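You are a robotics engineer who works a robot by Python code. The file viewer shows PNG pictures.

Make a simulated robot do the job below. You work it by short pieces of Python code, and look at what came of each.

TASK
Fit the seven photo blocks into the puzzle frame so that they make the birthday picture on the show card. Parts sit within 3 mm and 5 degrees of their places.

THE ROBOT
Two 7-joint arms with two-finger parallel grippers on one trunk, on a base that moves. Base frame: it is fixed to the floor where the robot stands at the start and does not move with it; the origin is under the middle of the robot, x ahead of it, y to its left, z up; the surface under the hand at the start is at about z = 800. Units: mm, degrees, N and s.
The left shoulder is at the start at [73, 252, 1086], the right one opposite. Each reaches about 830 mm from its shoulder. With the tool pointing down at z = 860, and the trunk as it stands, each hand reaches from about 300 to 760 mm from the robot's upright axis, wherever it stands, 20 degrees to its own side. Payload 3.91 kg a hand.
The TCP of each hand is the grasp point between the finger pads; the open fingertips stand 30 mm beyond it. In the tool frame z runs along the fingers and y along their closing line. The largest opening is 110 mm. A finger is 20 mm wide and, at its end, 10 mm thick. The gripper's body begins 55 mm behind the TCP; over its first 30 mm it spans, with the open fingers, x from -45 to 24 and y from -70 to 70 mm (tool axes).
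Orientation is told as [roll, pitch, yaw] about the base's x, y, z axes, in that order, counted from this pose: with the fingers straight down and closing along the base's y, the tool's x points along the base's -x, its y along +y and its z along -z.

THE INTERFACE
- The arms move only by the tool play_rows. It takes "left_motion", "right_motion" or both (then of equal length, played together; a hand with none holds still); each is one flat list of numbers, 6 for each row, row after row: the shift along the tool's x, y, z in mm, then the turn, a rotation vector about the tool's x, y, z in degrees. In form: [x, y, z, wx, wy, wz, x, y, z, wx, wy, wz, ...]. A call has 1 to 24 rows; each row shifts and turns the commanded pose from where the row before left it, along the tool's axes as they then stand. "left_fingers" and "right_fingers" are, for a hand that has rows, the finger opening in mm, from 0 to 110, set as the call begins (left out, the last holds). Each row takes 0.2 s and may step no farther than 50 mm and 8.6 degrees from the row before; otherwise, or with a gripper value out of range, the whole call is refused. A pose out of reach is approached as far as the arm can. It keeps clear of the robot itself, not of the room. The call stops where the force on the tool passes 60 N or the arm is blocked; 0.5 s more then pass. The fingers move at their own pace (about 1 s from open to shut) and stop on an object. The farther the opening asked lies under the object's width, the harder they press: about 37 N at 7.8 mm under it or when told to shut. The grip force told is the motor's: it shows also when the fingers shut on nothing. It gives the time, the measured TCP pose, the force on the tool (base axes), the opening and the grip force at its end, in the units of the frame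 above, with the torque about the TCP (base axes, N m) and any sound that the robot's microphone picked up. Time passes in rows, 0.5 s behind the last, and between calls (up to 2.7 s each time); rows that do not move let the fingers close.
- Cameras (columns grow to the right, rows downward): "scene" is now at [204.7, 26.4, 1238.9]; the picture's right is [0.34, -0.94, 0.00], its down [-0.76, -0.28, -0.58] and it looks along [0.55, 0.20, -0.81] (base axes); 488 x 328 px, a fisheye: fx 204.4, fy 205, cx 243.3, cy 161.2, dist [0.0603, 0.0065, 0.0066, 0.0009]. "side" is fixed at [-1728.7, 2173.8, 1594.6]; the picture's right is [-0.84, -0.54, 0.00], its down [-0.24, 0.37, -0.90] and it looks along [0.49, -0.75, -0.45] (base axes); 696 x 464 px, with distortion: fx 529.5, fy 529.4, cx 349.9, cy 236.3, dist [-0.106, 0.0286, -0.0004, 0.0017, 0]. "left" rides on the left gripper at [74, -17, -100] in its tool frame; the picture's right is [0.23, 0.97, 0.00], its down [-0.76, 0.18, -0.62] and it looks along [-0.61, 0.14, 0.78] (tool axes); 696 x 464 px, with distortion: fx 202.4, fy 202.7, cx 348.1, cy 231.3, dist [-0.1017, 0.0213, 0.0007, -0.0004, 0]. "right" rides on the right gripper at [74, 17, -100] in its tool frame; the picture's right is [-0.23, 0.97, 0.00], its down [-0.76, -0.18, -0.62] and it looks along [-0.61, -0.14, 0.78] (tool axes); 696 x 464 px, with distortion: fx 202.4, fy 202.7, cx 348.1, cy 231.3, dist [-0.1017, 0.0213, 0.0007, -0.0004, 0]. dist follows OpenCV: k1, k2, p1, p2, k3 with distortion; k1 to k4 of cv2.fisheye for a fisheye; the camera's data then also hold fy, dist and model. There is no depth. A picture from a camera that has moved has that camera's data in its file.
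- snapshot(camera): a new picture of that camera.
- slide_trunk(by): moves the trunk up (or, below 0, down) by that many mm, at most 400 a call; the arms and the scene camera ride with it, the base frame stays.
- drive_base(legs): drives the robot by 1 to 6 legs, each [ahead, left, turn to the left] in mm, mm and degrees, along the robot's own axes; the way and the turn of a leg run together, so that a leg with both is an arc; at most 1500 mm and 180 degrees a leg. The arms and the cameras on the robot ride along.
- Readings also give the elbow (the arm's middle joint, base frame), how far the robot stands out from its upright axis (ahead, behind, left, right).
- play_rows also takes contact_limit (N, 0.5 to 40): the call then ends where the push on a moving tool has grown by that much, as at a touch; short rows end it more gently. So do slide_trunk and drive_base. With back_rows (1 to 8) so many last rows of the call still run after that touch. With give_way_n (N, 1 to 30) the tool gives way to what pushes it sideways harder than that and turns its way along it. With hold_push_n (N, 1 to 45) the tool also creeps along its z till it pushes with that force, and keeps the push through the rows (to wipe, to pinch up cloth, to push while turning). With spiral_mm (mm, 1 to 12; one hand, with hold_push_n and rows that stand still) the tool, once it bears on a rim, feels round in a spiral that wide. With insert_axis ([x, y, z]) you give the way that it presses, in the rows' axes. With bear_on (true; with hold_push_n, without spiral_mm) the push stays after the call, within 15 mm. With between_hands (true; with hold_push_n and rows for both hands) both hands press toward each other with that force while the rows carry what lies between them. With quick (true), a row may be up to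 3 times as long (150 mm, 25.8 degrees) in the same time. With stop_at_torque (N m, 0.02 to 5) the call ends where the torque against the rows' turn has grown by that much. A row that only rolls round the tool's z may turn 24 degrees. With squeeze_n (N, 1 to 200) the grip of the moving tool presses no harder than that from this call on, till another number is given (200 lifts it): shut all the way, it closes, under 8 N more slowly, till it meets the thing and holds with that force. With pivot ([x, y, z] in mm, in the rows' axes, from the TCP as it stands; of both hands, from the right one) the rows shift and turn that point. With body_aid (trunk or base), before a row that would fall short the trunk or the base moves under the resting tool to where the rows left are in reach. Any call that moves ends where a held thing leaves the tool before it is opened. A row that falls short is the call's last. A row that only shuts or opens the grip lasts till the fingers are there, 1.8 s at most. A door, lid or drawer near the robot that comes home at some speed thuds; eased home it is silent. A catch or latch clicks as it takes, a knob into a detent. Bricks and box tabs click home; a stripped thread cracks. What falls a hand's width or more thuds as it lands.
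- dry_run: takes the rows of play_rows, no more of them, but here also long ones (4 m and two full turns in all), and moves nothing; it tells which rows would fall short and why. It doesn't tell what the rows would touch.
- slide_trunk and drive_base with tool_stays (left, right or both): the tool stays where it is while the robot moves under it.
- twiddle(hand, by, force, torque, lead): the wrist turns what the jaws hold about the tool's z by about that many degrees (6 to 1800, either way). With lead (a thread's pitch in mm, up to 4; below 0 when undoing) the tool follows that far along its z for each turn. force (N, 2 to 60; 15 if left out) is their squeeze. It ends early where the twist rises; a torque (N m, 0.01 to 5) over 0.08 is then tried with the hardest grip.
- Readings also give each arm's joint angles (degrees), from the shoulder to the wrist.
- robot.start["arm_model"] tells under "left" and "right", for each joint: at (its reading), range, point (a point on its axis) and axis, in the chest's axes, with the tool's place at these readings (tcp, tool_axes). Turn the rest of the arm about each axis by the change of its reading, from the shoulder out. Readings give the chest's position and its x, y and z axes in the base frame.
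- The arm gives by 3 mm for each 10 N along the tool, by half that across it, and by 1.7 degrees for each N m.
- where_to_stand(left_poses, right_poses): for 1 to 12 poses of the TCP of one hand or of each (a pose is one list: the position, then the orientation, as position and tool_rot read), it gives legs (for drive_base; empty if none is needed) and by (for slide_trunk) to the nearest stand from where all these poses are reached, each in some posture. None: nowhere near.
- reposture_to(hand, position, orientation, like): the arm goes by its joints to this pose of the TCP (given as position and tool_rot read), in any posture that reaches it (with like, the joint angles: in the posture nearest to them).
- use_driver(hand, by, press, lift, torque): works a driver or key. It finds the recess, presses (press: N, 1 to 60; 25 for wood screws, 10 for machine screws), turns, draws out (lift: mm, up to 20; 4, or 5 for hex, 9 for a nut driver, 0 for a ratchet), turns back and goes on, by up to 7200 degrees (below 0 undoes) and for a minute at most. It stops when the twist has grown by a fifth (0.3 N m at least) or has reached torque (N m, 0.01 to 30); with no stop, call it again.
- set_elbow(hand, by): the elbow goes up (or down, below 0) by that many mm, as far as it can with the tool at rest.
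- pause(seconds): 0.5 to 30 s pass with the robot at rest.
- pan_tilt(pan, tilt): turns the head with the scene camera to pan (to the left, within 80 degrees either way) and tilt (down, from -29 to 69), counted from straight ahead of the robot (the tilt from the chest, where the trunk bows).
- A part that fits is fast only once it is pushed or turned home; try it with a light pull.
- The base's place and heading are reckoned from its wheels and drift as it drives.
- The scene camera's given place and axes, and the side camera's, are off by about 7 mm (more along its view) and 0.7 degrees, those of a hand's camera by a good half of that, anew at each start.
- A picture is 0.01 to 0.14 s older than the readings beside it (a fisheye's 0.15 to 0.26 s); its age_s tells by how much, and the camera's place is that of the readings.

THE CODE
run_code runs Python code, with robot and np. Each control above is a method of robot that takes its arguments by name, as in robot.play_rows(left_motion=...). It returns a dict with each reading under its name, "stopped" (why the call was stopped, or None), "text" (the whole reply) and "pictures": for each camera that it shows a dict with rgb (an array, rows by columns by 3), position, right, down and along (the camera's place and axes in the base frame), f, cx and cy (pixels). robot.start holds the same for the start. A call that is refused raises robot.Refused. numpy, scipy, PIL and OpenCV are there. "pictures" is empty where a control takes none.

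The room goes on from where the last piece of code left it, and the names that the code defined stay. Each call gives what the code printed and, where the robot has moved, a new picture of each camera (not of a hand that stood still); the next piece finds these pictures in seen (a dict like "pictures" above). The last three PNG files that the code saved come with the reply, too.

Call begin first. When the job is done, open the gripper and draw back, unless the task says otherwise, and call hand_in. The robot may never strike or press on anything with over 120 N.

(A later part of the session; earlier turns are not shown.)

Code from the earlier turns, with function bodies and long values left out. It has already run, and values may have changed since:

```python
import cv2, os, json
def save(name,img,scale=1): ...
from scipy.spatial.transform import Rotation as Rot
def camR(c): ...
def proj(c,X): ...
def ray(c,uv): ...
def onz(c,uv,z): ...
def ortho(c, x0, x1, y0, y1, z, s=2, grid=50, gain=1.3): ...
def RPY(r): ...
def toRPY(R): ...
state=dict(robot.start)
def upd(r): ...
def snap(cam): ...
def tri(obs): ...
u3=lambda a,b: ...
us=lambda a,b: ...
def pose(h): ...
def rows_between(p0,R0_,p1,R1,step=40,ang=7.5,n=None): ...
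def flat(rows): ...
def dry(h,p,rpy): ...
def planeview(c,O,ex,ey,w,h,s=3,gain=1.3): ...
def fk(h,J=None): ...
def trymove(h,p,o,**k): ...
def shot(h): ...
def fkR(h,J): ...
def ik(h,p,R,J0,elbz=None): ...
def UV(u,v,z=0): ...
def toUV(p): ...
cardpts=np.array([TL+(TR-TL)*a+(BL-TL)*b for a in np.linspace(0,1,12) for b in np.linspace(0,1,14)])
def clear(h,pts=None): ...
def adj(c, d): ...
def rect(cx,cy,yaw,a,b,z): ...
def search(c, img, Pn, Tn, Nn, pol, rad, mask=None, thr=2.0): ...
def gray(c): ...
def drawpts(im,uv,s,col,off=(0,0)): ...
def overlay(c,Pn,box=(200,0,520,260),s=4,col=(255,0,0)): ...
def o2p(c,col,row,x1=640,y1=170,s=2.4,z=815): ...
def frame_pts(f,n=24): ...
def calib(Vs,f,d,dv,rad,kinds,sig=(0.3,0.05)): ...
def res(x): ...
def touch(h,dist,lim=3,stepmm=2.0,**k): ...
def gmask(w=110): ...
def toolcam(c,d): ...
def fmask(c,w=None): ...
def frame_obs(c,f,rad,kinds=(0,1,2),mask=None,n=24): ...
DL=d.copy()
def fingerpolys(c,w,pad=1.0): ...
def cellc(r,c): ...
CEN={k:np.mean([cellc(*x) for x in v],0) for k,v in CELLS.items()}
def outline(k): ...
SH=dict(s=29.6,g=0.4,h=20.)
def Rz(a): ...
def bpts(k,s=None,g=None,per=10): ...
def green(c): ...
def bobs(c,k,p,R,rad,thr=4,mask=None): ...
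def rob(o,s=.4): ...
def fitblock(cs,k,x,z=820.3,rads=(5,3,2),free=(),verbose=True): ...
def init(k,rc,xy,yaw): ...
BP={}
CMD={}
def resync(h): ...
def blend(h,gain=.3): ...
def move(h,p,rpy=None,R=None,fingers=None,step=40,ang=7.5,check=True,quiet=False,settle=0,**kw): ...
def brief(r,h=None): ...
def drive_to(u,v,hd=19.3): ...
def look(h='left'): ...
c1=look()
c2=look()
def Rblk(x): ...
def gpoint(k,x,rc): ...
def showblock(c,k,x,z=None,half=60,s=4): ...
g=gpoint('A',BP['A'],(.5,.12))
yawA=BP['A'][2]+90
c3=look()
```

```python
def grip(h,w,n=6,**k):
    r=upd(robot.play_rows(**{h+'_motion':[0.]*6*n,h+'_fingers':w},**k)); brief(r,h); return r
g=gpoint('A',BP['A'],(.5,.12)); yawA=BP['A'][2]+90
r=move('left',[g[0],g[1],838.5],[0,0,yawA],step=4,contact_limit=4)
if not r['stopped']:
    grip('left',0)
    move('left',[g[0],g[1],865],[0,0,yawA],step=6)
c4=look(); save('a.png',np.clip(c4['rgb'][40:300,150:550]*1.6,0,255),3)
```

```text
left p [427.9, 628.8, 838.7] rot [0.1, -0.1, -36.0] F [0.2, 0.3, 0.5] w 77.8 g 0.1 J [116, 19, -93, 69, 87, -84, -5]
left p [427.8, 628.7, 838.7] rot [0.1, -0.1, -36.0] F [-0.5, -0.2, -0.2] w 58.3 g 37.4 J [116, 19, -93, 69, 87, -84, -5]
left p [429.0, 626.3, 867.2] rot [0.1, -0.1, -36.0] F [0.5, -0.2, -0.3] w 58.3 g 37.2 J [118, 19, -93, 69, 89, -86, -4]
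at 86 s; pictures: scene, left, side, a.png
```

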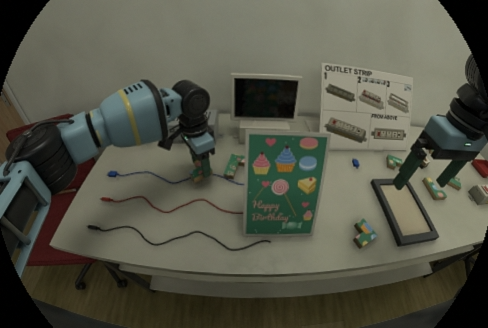

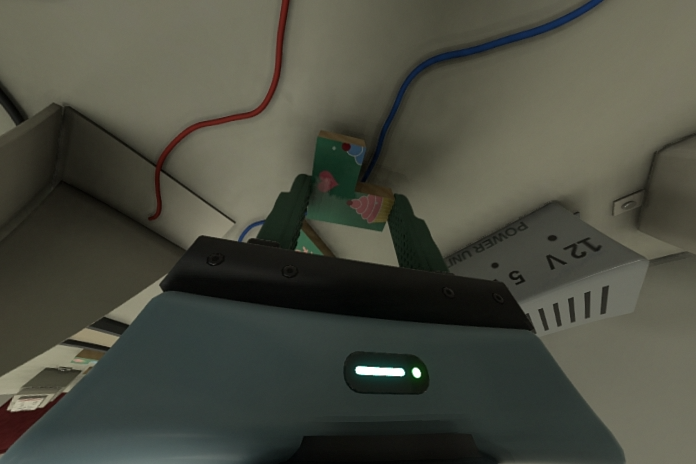

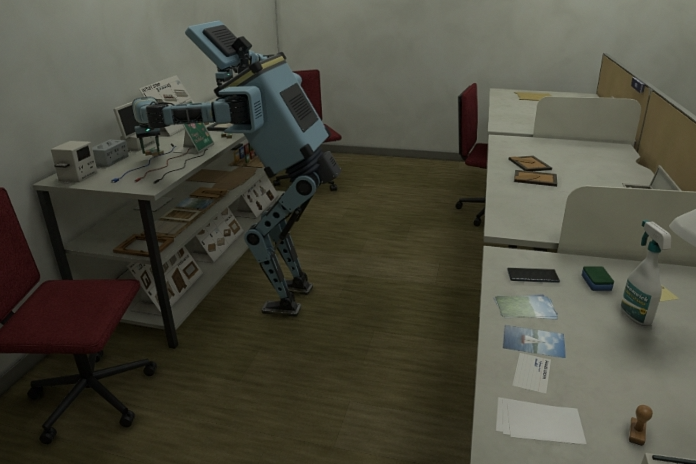

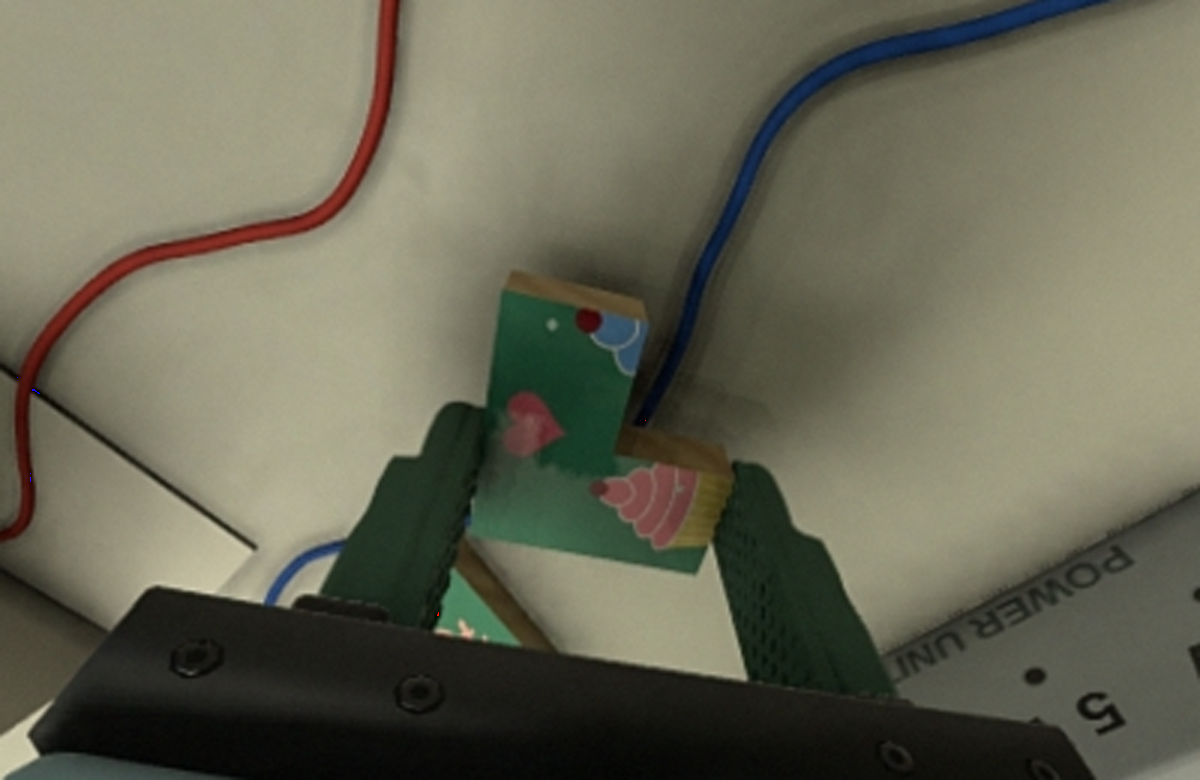

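```python
move('left',UV(560,540,930),[0,0,yawA],step=25)
move('left',UV(440,545,1070),[0,0,19.3])
drive_to(-180,340); drive_to(-180,-322); drive_to(0,-322)
move('left',UV(450,-180,930),[0,0,19.3]); print(clear('left'))
c5=look()
save('a.png',ortho(c5,330,720,-330,200,818,2.4,50))
```

```text
left p [348.2, 692.8, 929.9] rot [0.1, -0.2, -36.0] F [-0.4, 0.5, -1.0] w 58.3 g 37.1 J [123, 38, -90, 91, 92, -92, -2]
left p [236.4, 659.5, 1070.6] rot [0.1, 0.0, 19.4] F [-0.3, -0.4, -0.7] w 58.3 g 36.3 J [139, 46, -82, 111, 110, -105, 70]
base [-278.9, 263.8, 18.4] [-176.   341.2] None
base [-74.2, -341.7, 18.6] [-183. -298.] None
base [106.9, -306.1, 18.5] [  -0.3 -324.2] None
left p [485.0, -17.5, 930.6] rot [0.0, 0.2, 19.5] F [0.5, -0.4, 0.0] w 58.3 g 36.8 J [125, 40, -90, 115, 95, -91, 76]
[191, 191, 356]
at 101 s; pictures: scene, right, left, side, a.png
```

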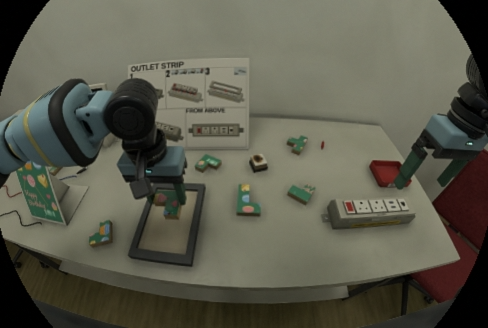

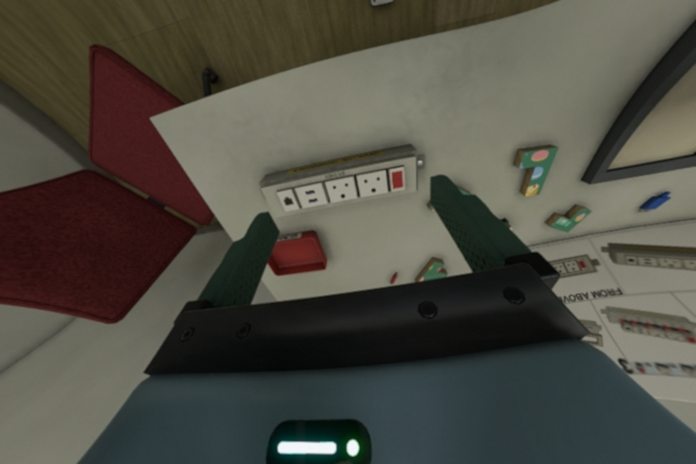

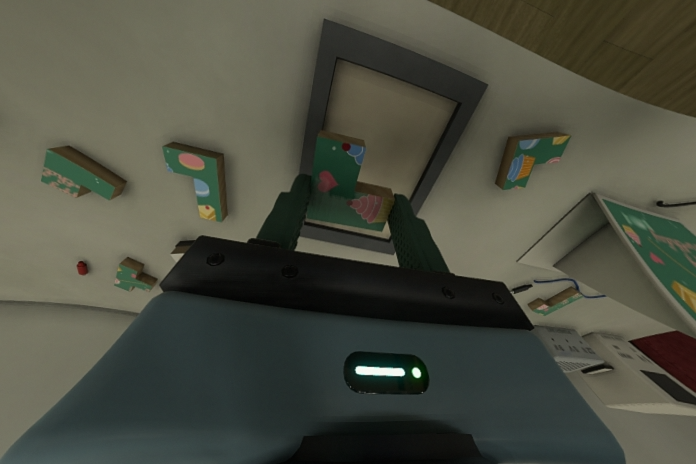

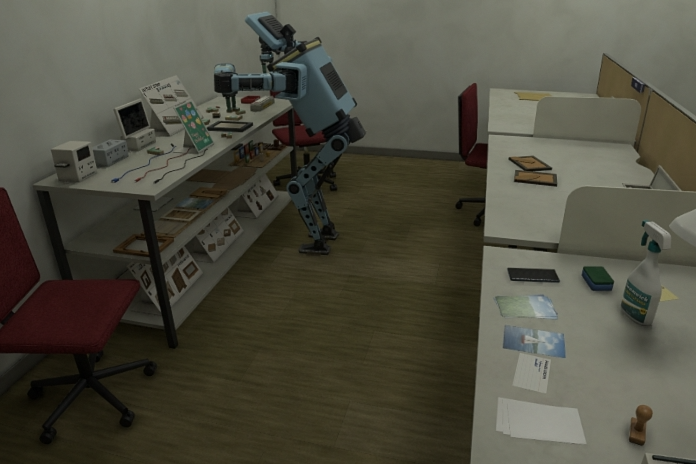

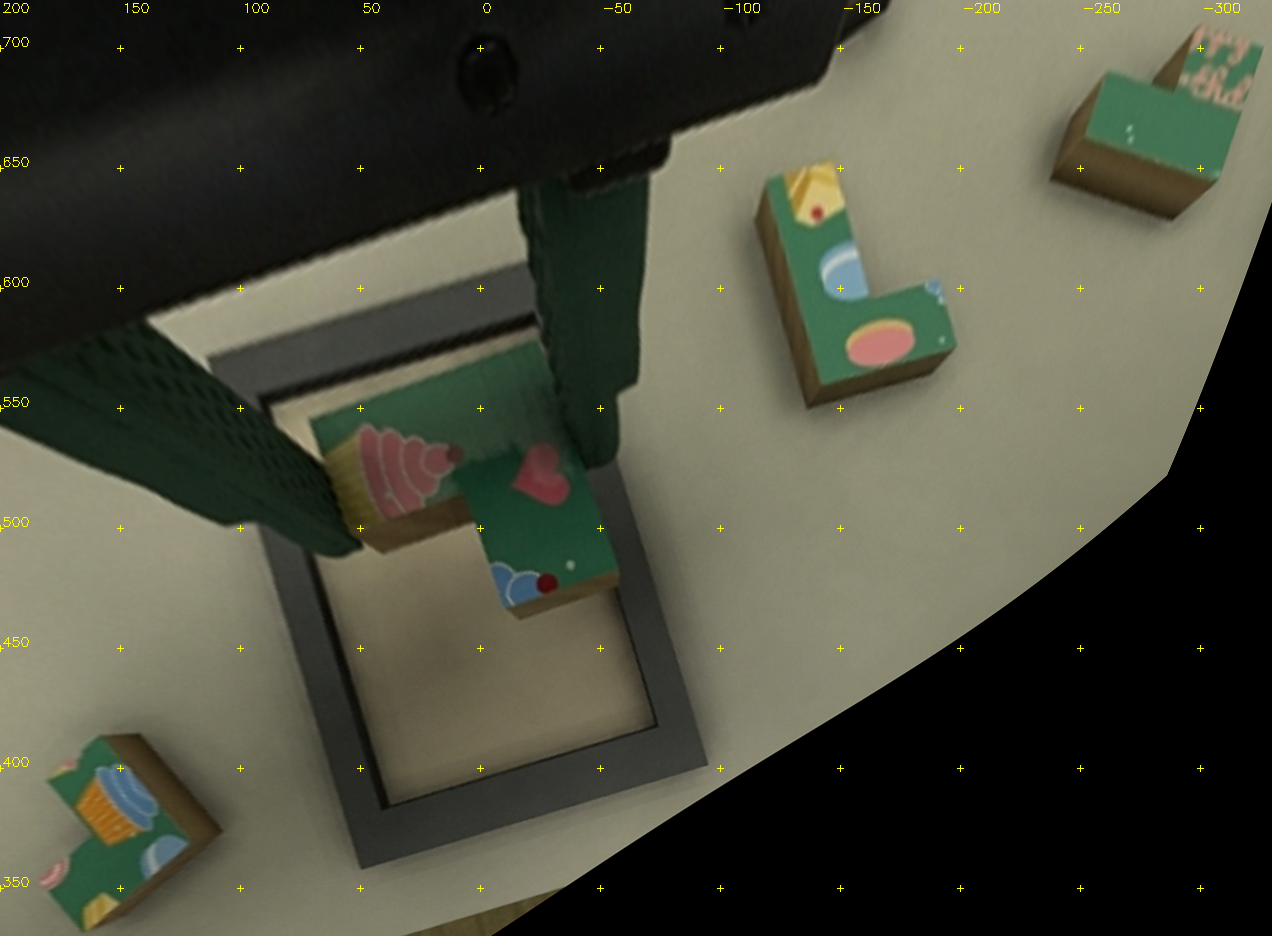

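```python
def setdown(h,xy,yaw,ztouch,w):
    move(h,[xy[0],xy[1],ztouch+45],[0,0,yaw],quiet=True)
    move(h,[xy[0],xy[1],ztouch+7],[0,0,yaw],step=15,quiet=True)
    r=move(h,[xy[0],xy[1],ztouch-5],[0,0,yaw],step=1,contact_limit=2.5)
    grip(h,w,4)
    p,R=CMD[h]; move(h,p+[0,0,50],R=R,step=20,quiet=True)
setdown('left',UV(420,-305),65,838,76)
cA=look()
move('left',UV(440,-122,1080),[0,0,19.3],fingers=60)
drive_to(-180,-322); drive_to(-180,350); drive_to(20,370)
move('left',UV(600,470,1020),[0,0,19.3]); print(toUV(state['left_elbow']),state['left_elbow'][2],clear('left'),clear('right'))
c1=look()
save('a.png',ortho(cA,400,600,-250,-50,818,3,50))
save('b.png',ortho(c1,200,700,300,800,801,2,50))
```

```text
left p [496.0, -148.7, 838.7] rot [0.0, -0.2, 64.9] F [0.6, 0.9, 0.0] w 58.3 g 37.2 J [118, 19, -97, 110, 85, -83, 138]
   STOPPED stopped in row 7 (left hand): the force on the tool changed by as much as was asked; the commanded pose now li
left p [496.0, -148.8, 838.7] rot [0.0, -0.2, 64.9] F [0.4, 0.4, -0.4] w 76.3 g 0.0 J [118, 19, -97, 110, 85, -83, 138]
left p [456.1, 29.0, 1081.1] rot [-0.3, 0.1, 19.1] F [-1.0, -0.1, 0.2] w 60.5 g 0.1 J [142, 46, -84, 111, 113, -104, 69]
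base [-68.6, -363.2, 18.4] [-184.8 -320.1] None
base [-289.1, 264.3, 18.7] [-185.5  345. ] None
base [-99.9, 356.8, 18.8] [ 23.6 369.8] None
left p [412.8, 642.1, 1019.4] rot [-0.3, 0.2, 19.4] F [0.0, 0.1, -0.1] w 60.5 g 0.1 J [135, 21, -90, 77, 102, -98, 58]
[415.8 711.8] 1158.0 [394, 231, 146] [402, 268, 170]
at 122 s; pictures: scene, right, left, side, a.png, b.png
```

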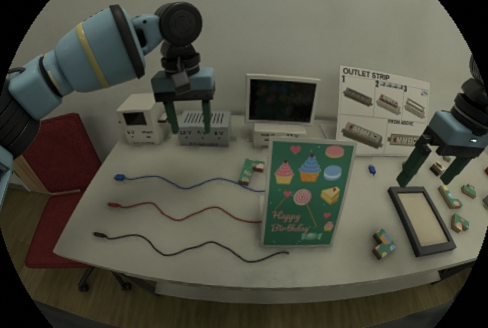

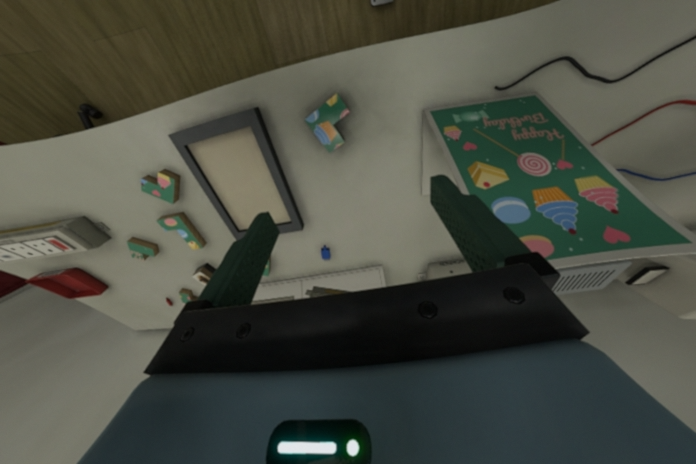

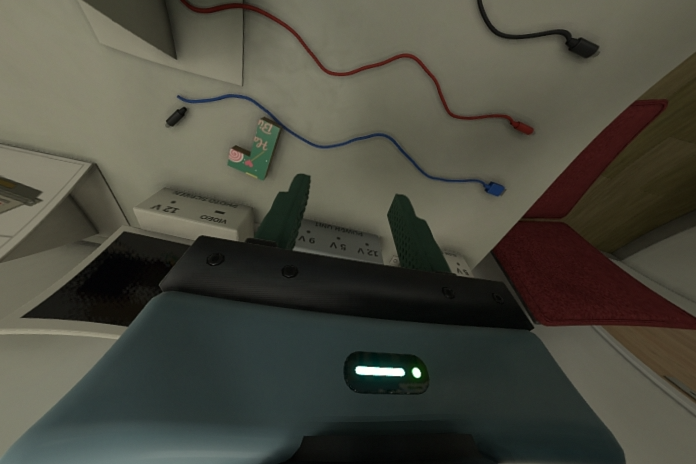

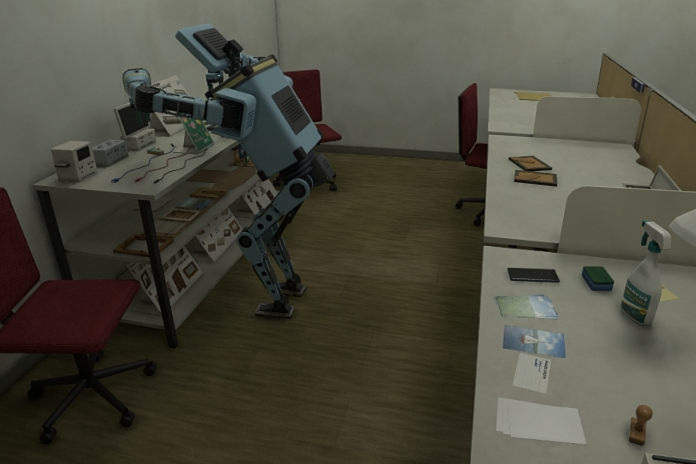

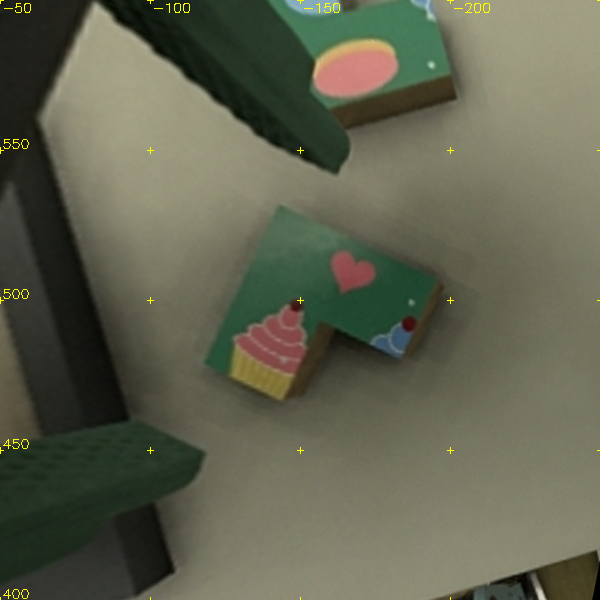

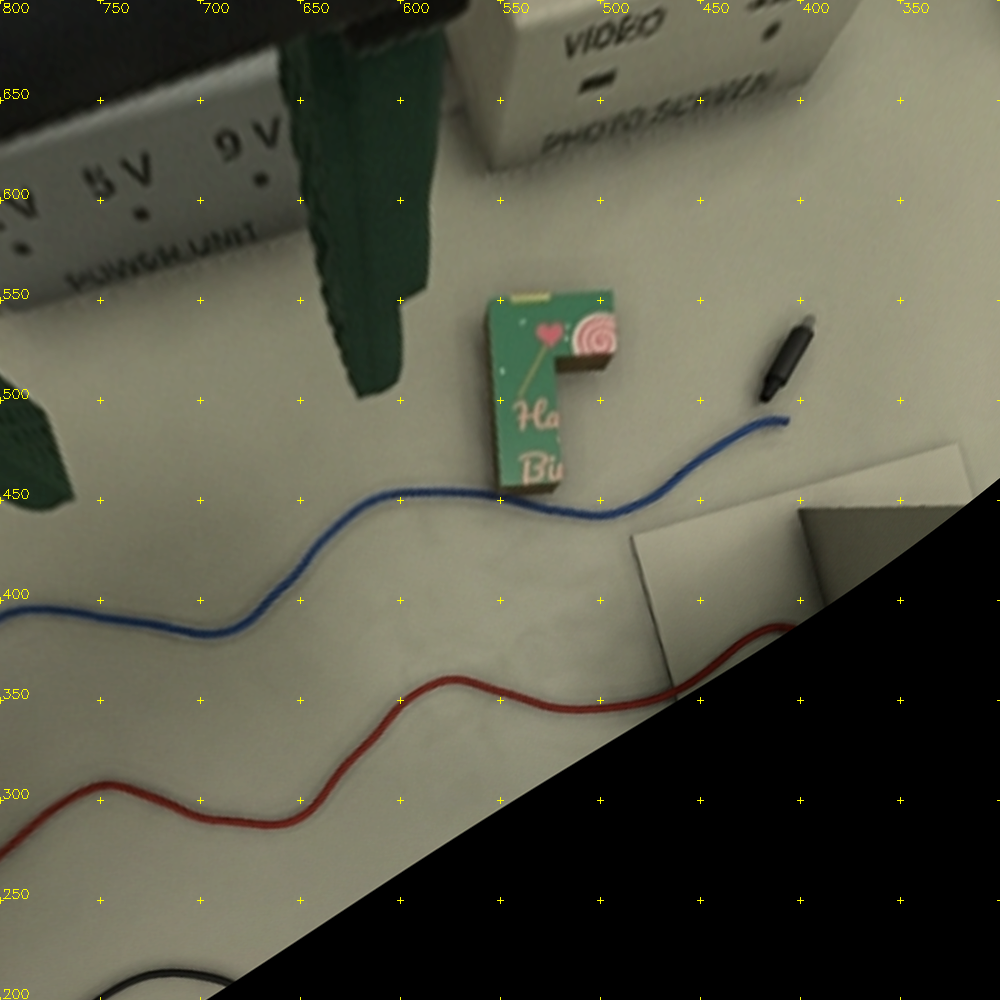

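```python
cardpts0=cardpts.copy(); cardpts=cardpts0+UV(17,-30)
def pix_init(c,k,rc,xy_at801,yaw,z0=801,z=818):
    p=onz(c,proj(c,np.array([xy_at801[0],xy_at801[1],z0])),z)[0]; return init(k,rc,p[:2],yaw)
BP['D']=fitblock([c1],'D',pix_init(c1,'D',(2,2),(554.5,494),3),818,(3,2,2))
g=gpoint('D',BP['D'],(3,0)); yawD=BP['D'][2]; print(g,toUV(g))
move('left',UV(640,470,880),[0,0,yawD],fingers=50); print(clear('left'))
move('left',UV(650,400,876),[0,0,yawD],step=15,contact_limit=4); print(clear('left'))
c2=look()
BP['D']=fitblock([c2],'D',BP['D'],818,(3,2,2))
save('a.png',showblock(c2,'D',BP['D']))
sc=snap('scene'); save('b.png',sc['rgb'][20:260,100:400],4)
```

```text
D [504.25 533.89   3.92 818.    29.62   0.3    0.     0.  ] n 74 med 0.08
[496.35423253 540.77199338 818.        ] [647.2 346.3]
left p [446.3, 656.6, 880.5] rot [0.1, 0.1, 3.8] F [-0.3, 0.0, 0.6] w 50.2 g 0.0 J [123, 19, -95, 71, 93, -86, 37]
[394, 187, 183]
left p [481.7, 592.1, 875.5] rot [0.1, 0.0, 3.8] F [-0.7, 0.1, -0.8] w 50.2 g 0.0 J [121, 6, -94, 56, 92, -87, 36]
[317, 142, 140]
D [504.04 532.49   3.85 818.    29.62   0.3    0.     0.  ] n 51 med 0.14
at 126 s; pictures: scene, left, side, a.png, b.png
```

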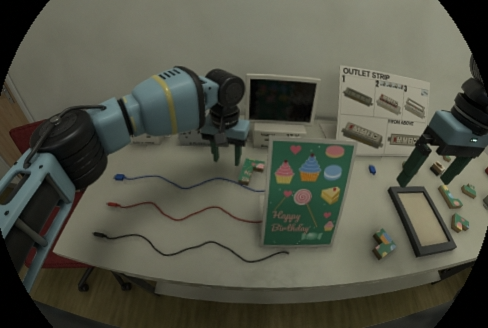

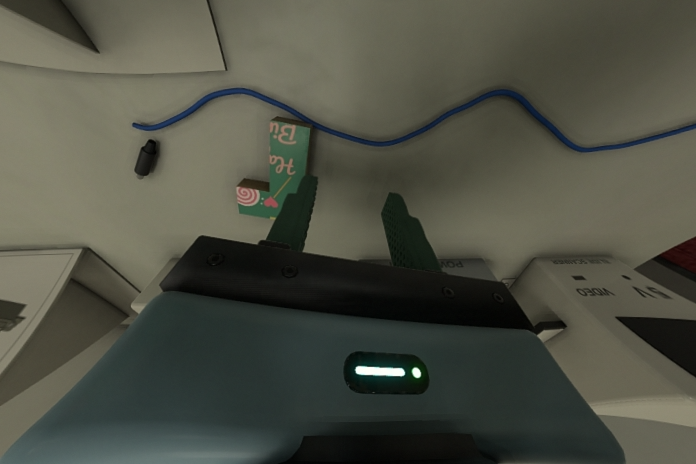

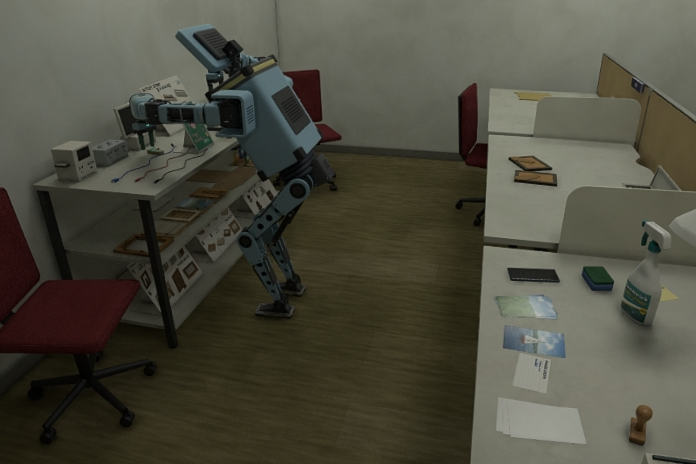

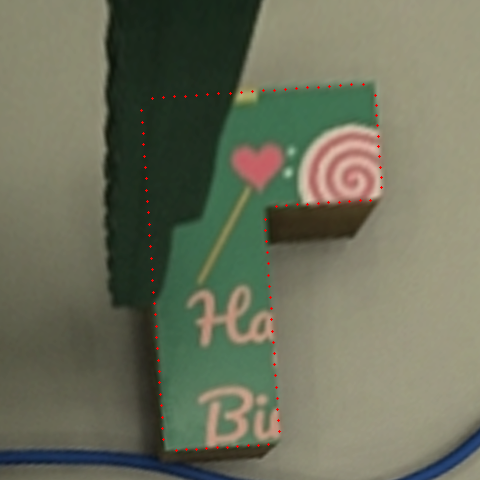

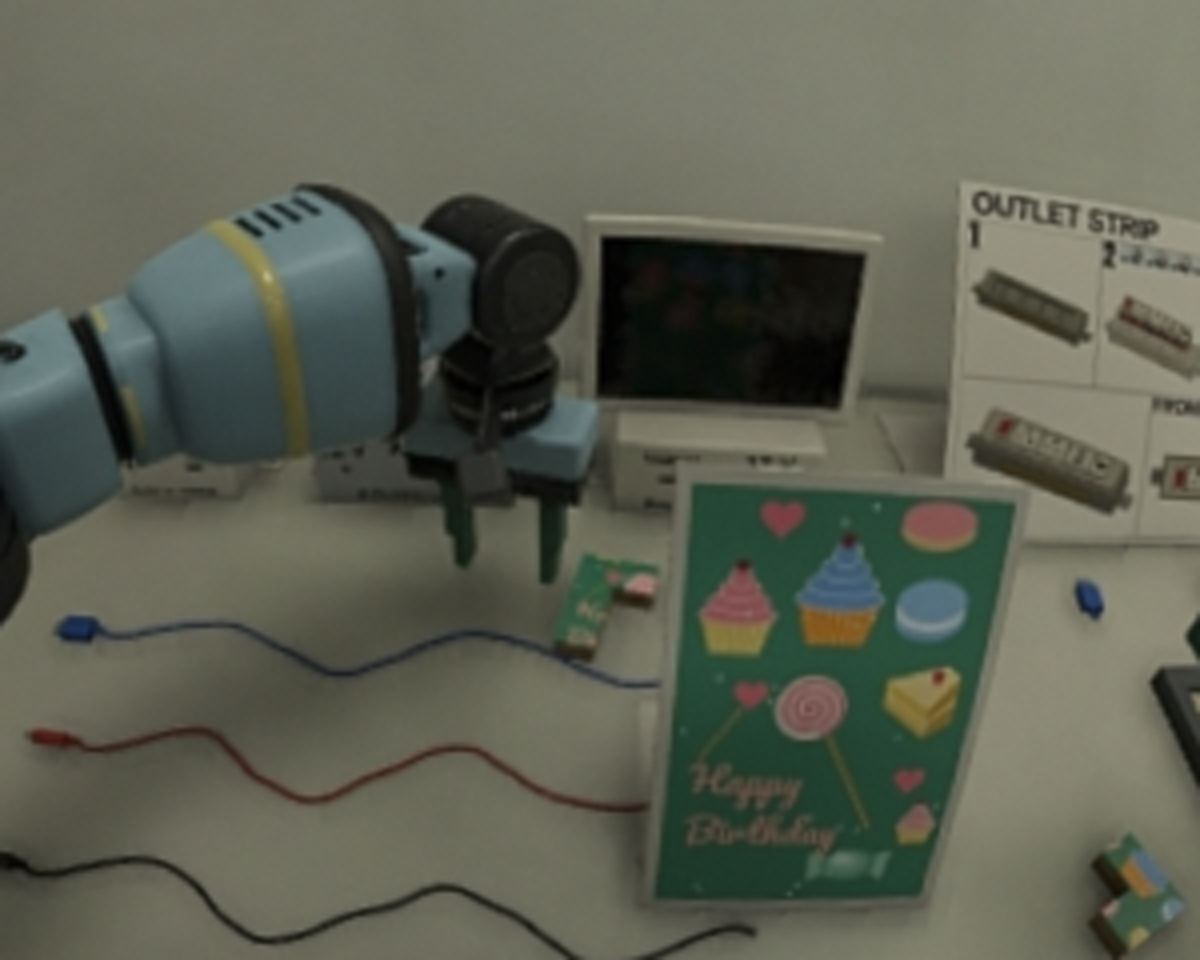

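```python
g=gpoint('D',BP['D'],(3.02,0)); yawD=BP['D'][2]
r=move('left',[g[0],g[1],866],[0,0,yawD],step=6,contact_limit=3); print(clear('left'))
if not r['stopped']:
    c3=look(); BP['D']=fitblock([c3],'D',BP['D'],818,(3,2,2)); g=gpoint('D',BP['D'],(3.02,0)); yawD=BP['D'][2]
    r=move('left',[g[0],g[1],837],[0,0,yawD],step=4,contact_limit=3); print(clear('left'))
if not r['stopped']:
    grip('left',0)
    move('left',[g[0],g[1],868],[0,0,yawD],step=6)
c4=look(); save('a.png',np.clip(c4['rgb'][40:300,150:550]*1.6,0,255),3)
```

```text
left p [497.7, 538.6, 866.0] rot [0.1, 0.0, 3.8] F [-0.1, 0.1, -0.4] w 50.2 g 0.0 J [120, -4, -95, 46, 92, -86, 35]
[265, 99, 115]
D [504.63 533.08   3.86 818.    29.62   0.3    0.     0.  ] n 69 med 0.18
left p [496.2, 539.6, 839.2] rot [0.2, -0.2, 3.9] F [0.6, 0.1, 0.3] w 50.2 g 0.0 J [118, -4, -95, 46, 91, -84, 35]
[263, 96, 114]
left p [496.1, 539.5, 839.1] rot [0.2, -0.2, 3.9] F [0.4, -0.4, 0.4] w 28.3 g 37.0 J [118, -4, -95, 46, 91, -84, 35]
left p [495.9, 540.5, 868.0] rot [0.2, -0.2, 3.9] F [-0.1, 0.3, -0.6] w 28.3 g 36.6 J [120, -4, -93, 47, 91, -87, 36]
at 134 s; pictures: scene, left, side, a.png
```

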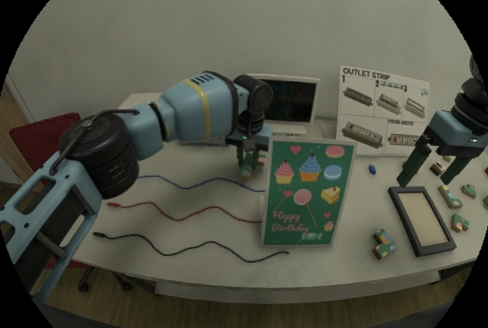

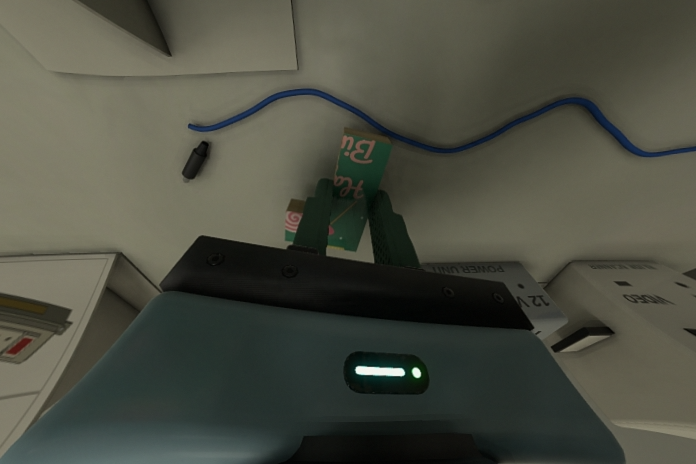

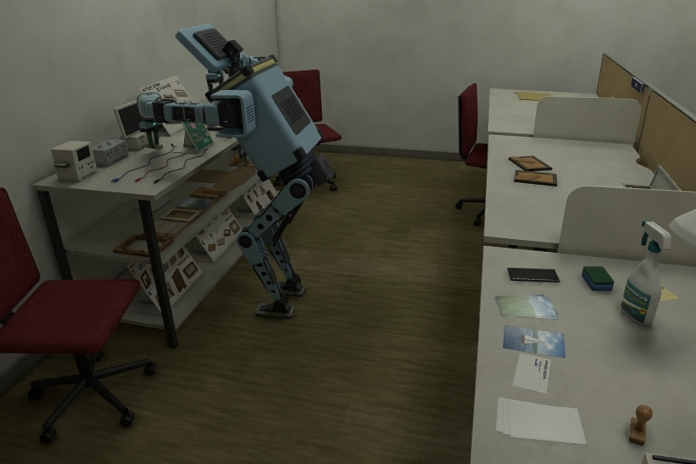

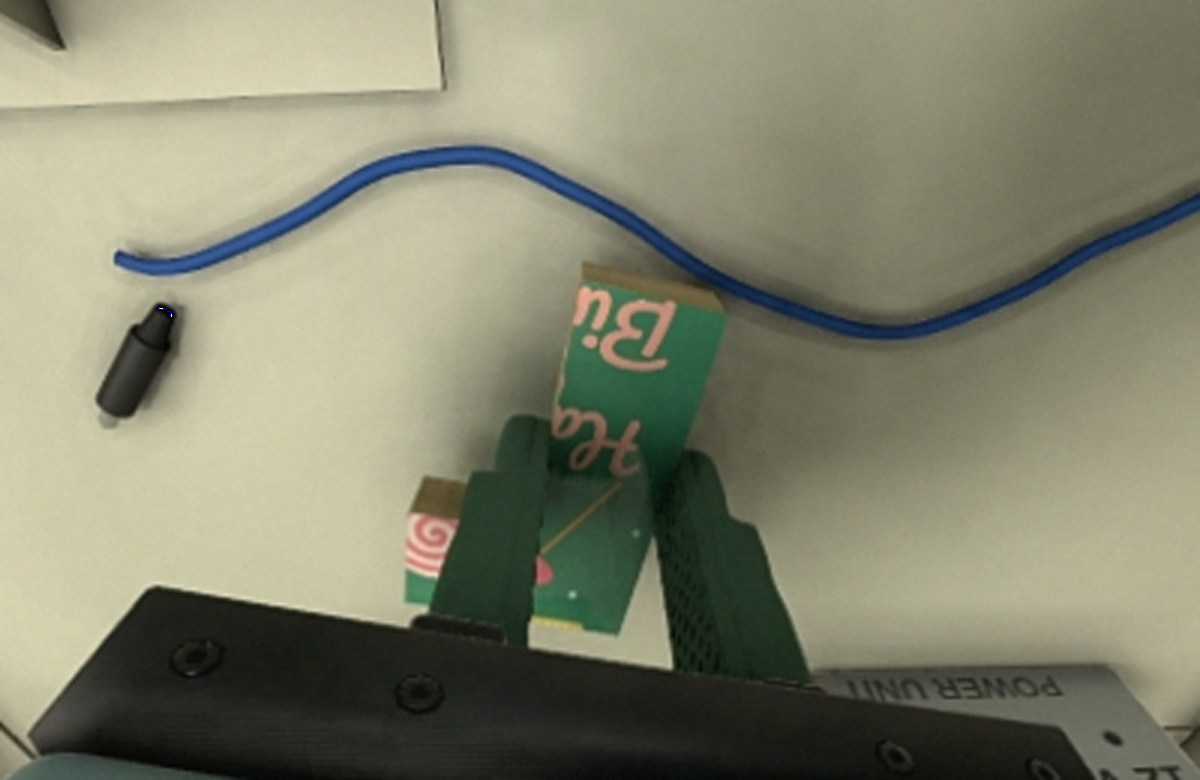

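```python
move('left',UV(640,470,878),[0,0,yawD],step=20)
move('left',UV(560,550,940),[0,0,yawD],step=30)
move('left',UV(460,570,1070),[0,0,19.3])
drive_to(-180,370); drive_to(-180,-335); drive_to(15,-335)
move('left',UV(480,-110,940),[0,0,19.3]); print(clear('left'))
c5=look()
save('a.png',ortho(c5,300,720,-250,330,818,2.2,50))
```

```text
left p [448.4, 654.3, 877.5] rot [0.1, -0.1, 3.8] F [-0.6, 0.3, -0.5] w 28.3 g 37.7 J [122, 18, -94, 70, 92, -87, 37]
left p [347.6, 702.3, 938.5] rot [0.0, 0.1, 3.7] F [0.3, -0.1, -0.2] w 28.3 g 36.9 J [128, 38, -92, 98, 96, -92, 45]
left p [243.1, 690.2, 1069.8] rot [0.0, 0.0, 19.5] F [0.5, -0.1, 0.1] w 28.3 g 37.4 J [142, 47, -84, 114, 112, -103, 71]
base [-287.1, 291.8, 18.3] [-174.5  370.3] None
base [-63.5, -354.9, 18.3] [-177.2 -314. ] None
base [124.1, -312.2, 18.3] [  13.9 -335.7] None
left p [489.5, 55.9, 940.1] rot [0.2, -0.1, 19.1] F [-0.6, -0.2, -0.7] w 28.3 g 36.6 J [130, 52, -93, 116, 97, -91, 65]
[221, 195, 259]
at 151 s; pictures: scene, right, left, side, a.png
```

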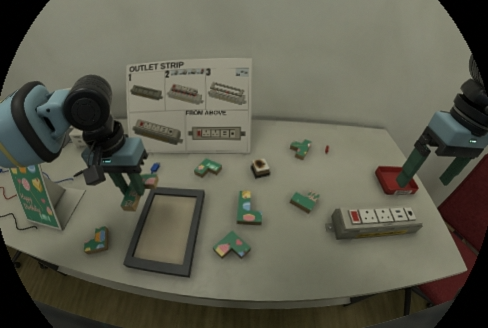

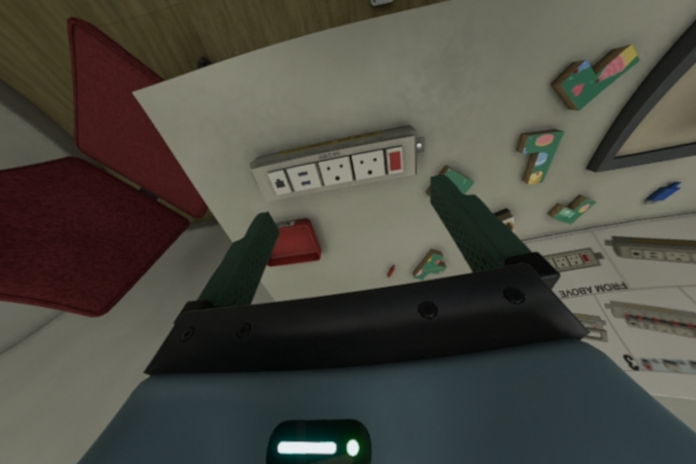

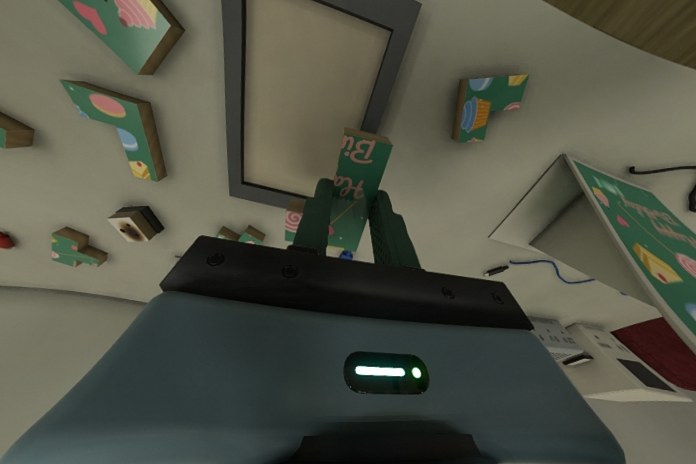

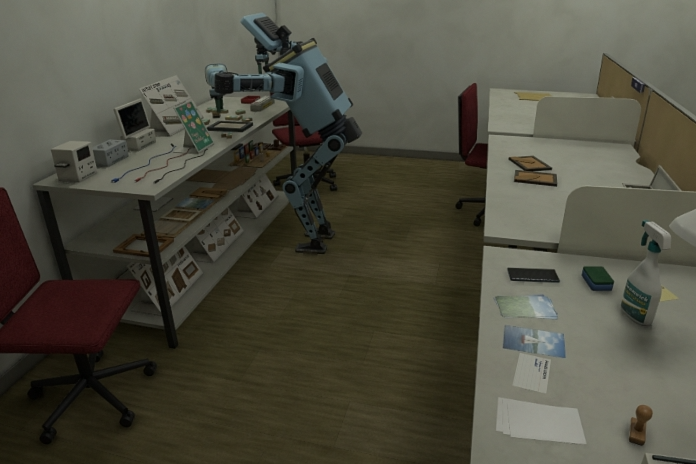

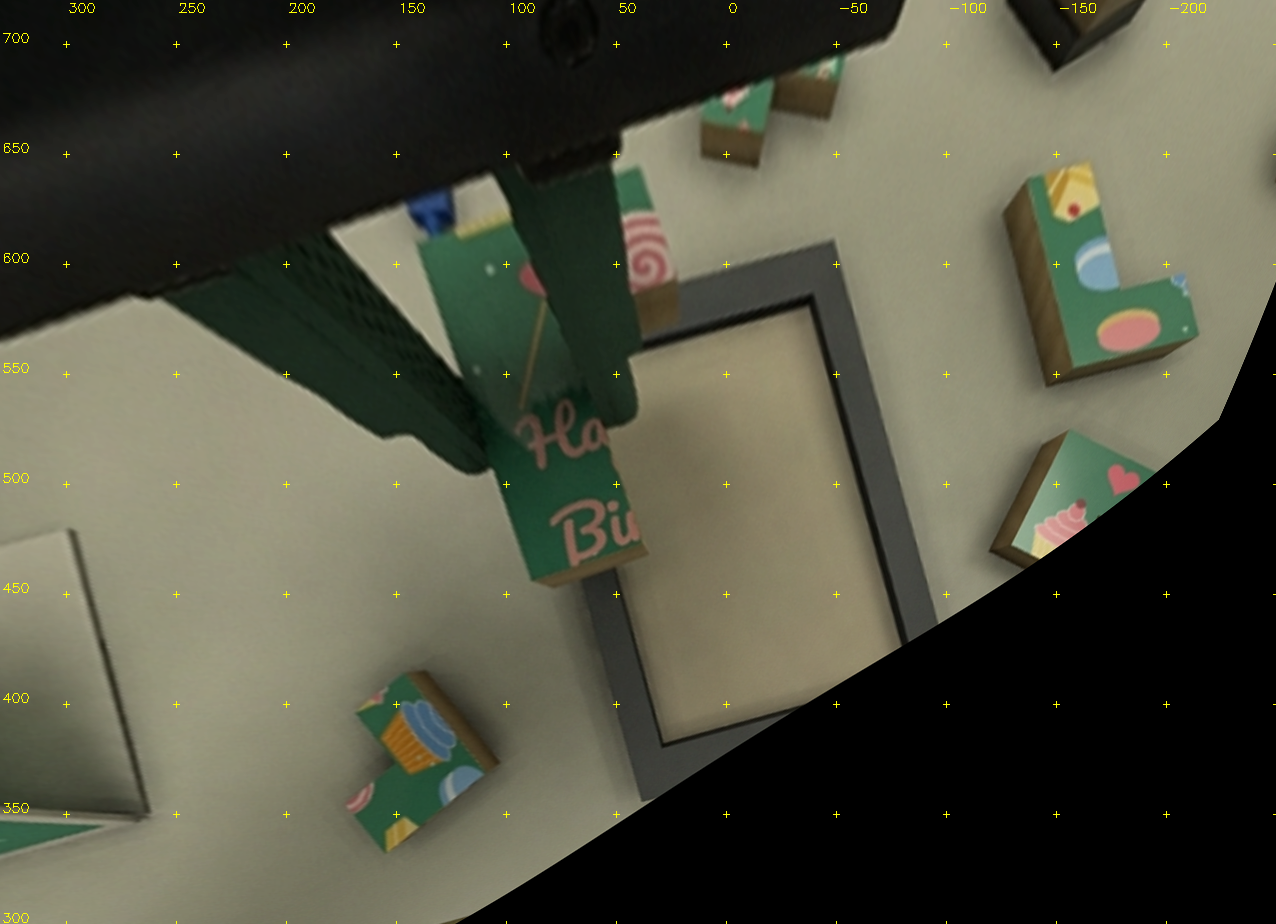

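```python
cardpts=cardpts0+np.array([19,-28,0])
setdown('left',(500,152),15.3,838.5,50); print(clear('left'))
move('left',[600,0,930],[0,0,15.3],fingers=110)
move('left',[680,-60,920],[0,0,15.3]); print(clear('left'))
c6=look()
move('left',[670,-170,950],[0,0,15.3]); 
c7=look()
save('a.png',ortho(c6,520,820,-250,150,818,3,50))
save('b.png',ortho(c7,560,980,-450,50,818,2.3,50))
```

```text
left p [499.9, 152.0, 838.0] rot [-0.1, -0.2, 15.4] F [-0.4, -0.1, 0.6] w 28.3 g 37.0 J [118, 59, -96, 105, 86, -82, 44]
   STOPPED stopped in row 10 (left hand): the force on the tool changed by as much as was asked; the commanded pose now l
left p [499.9, 152.0, 838.0] rot [-0.1, -0.2, 15.4] F [-0.3, -0.2, -0.2] w 49.8 g 0.0 J [118, 59, -96, 105, 86, -82, 44]
[227, 132, 168]
left p [598.9, -3.3, 930.9] rot [0.3, 0.3, 15.4] F [-1.1, 0.5, 0.1] w 110.2 g 0.0 J [125, 31, -90, 91, 94, -92, 58]
left p [679.0, -60.9, 919.3] rot [0.3, 0.4, 15.4] F [0.1, -0.3, 0.5] w 110.2 g 0.0 J [123, 12, -90, 66, 92, -92, 51]
[229, 229, 441]
left p [669.8, -170.7, 950.9] rot [0.0, 0.0, 15.3] F [-0.8, -0.7, -0.3] w 110.2 g 0.0 J [126, 1, -89, 64, 95, -93, 61]
at 161 s; pictures: scene, left, side, a.png, b.png
```

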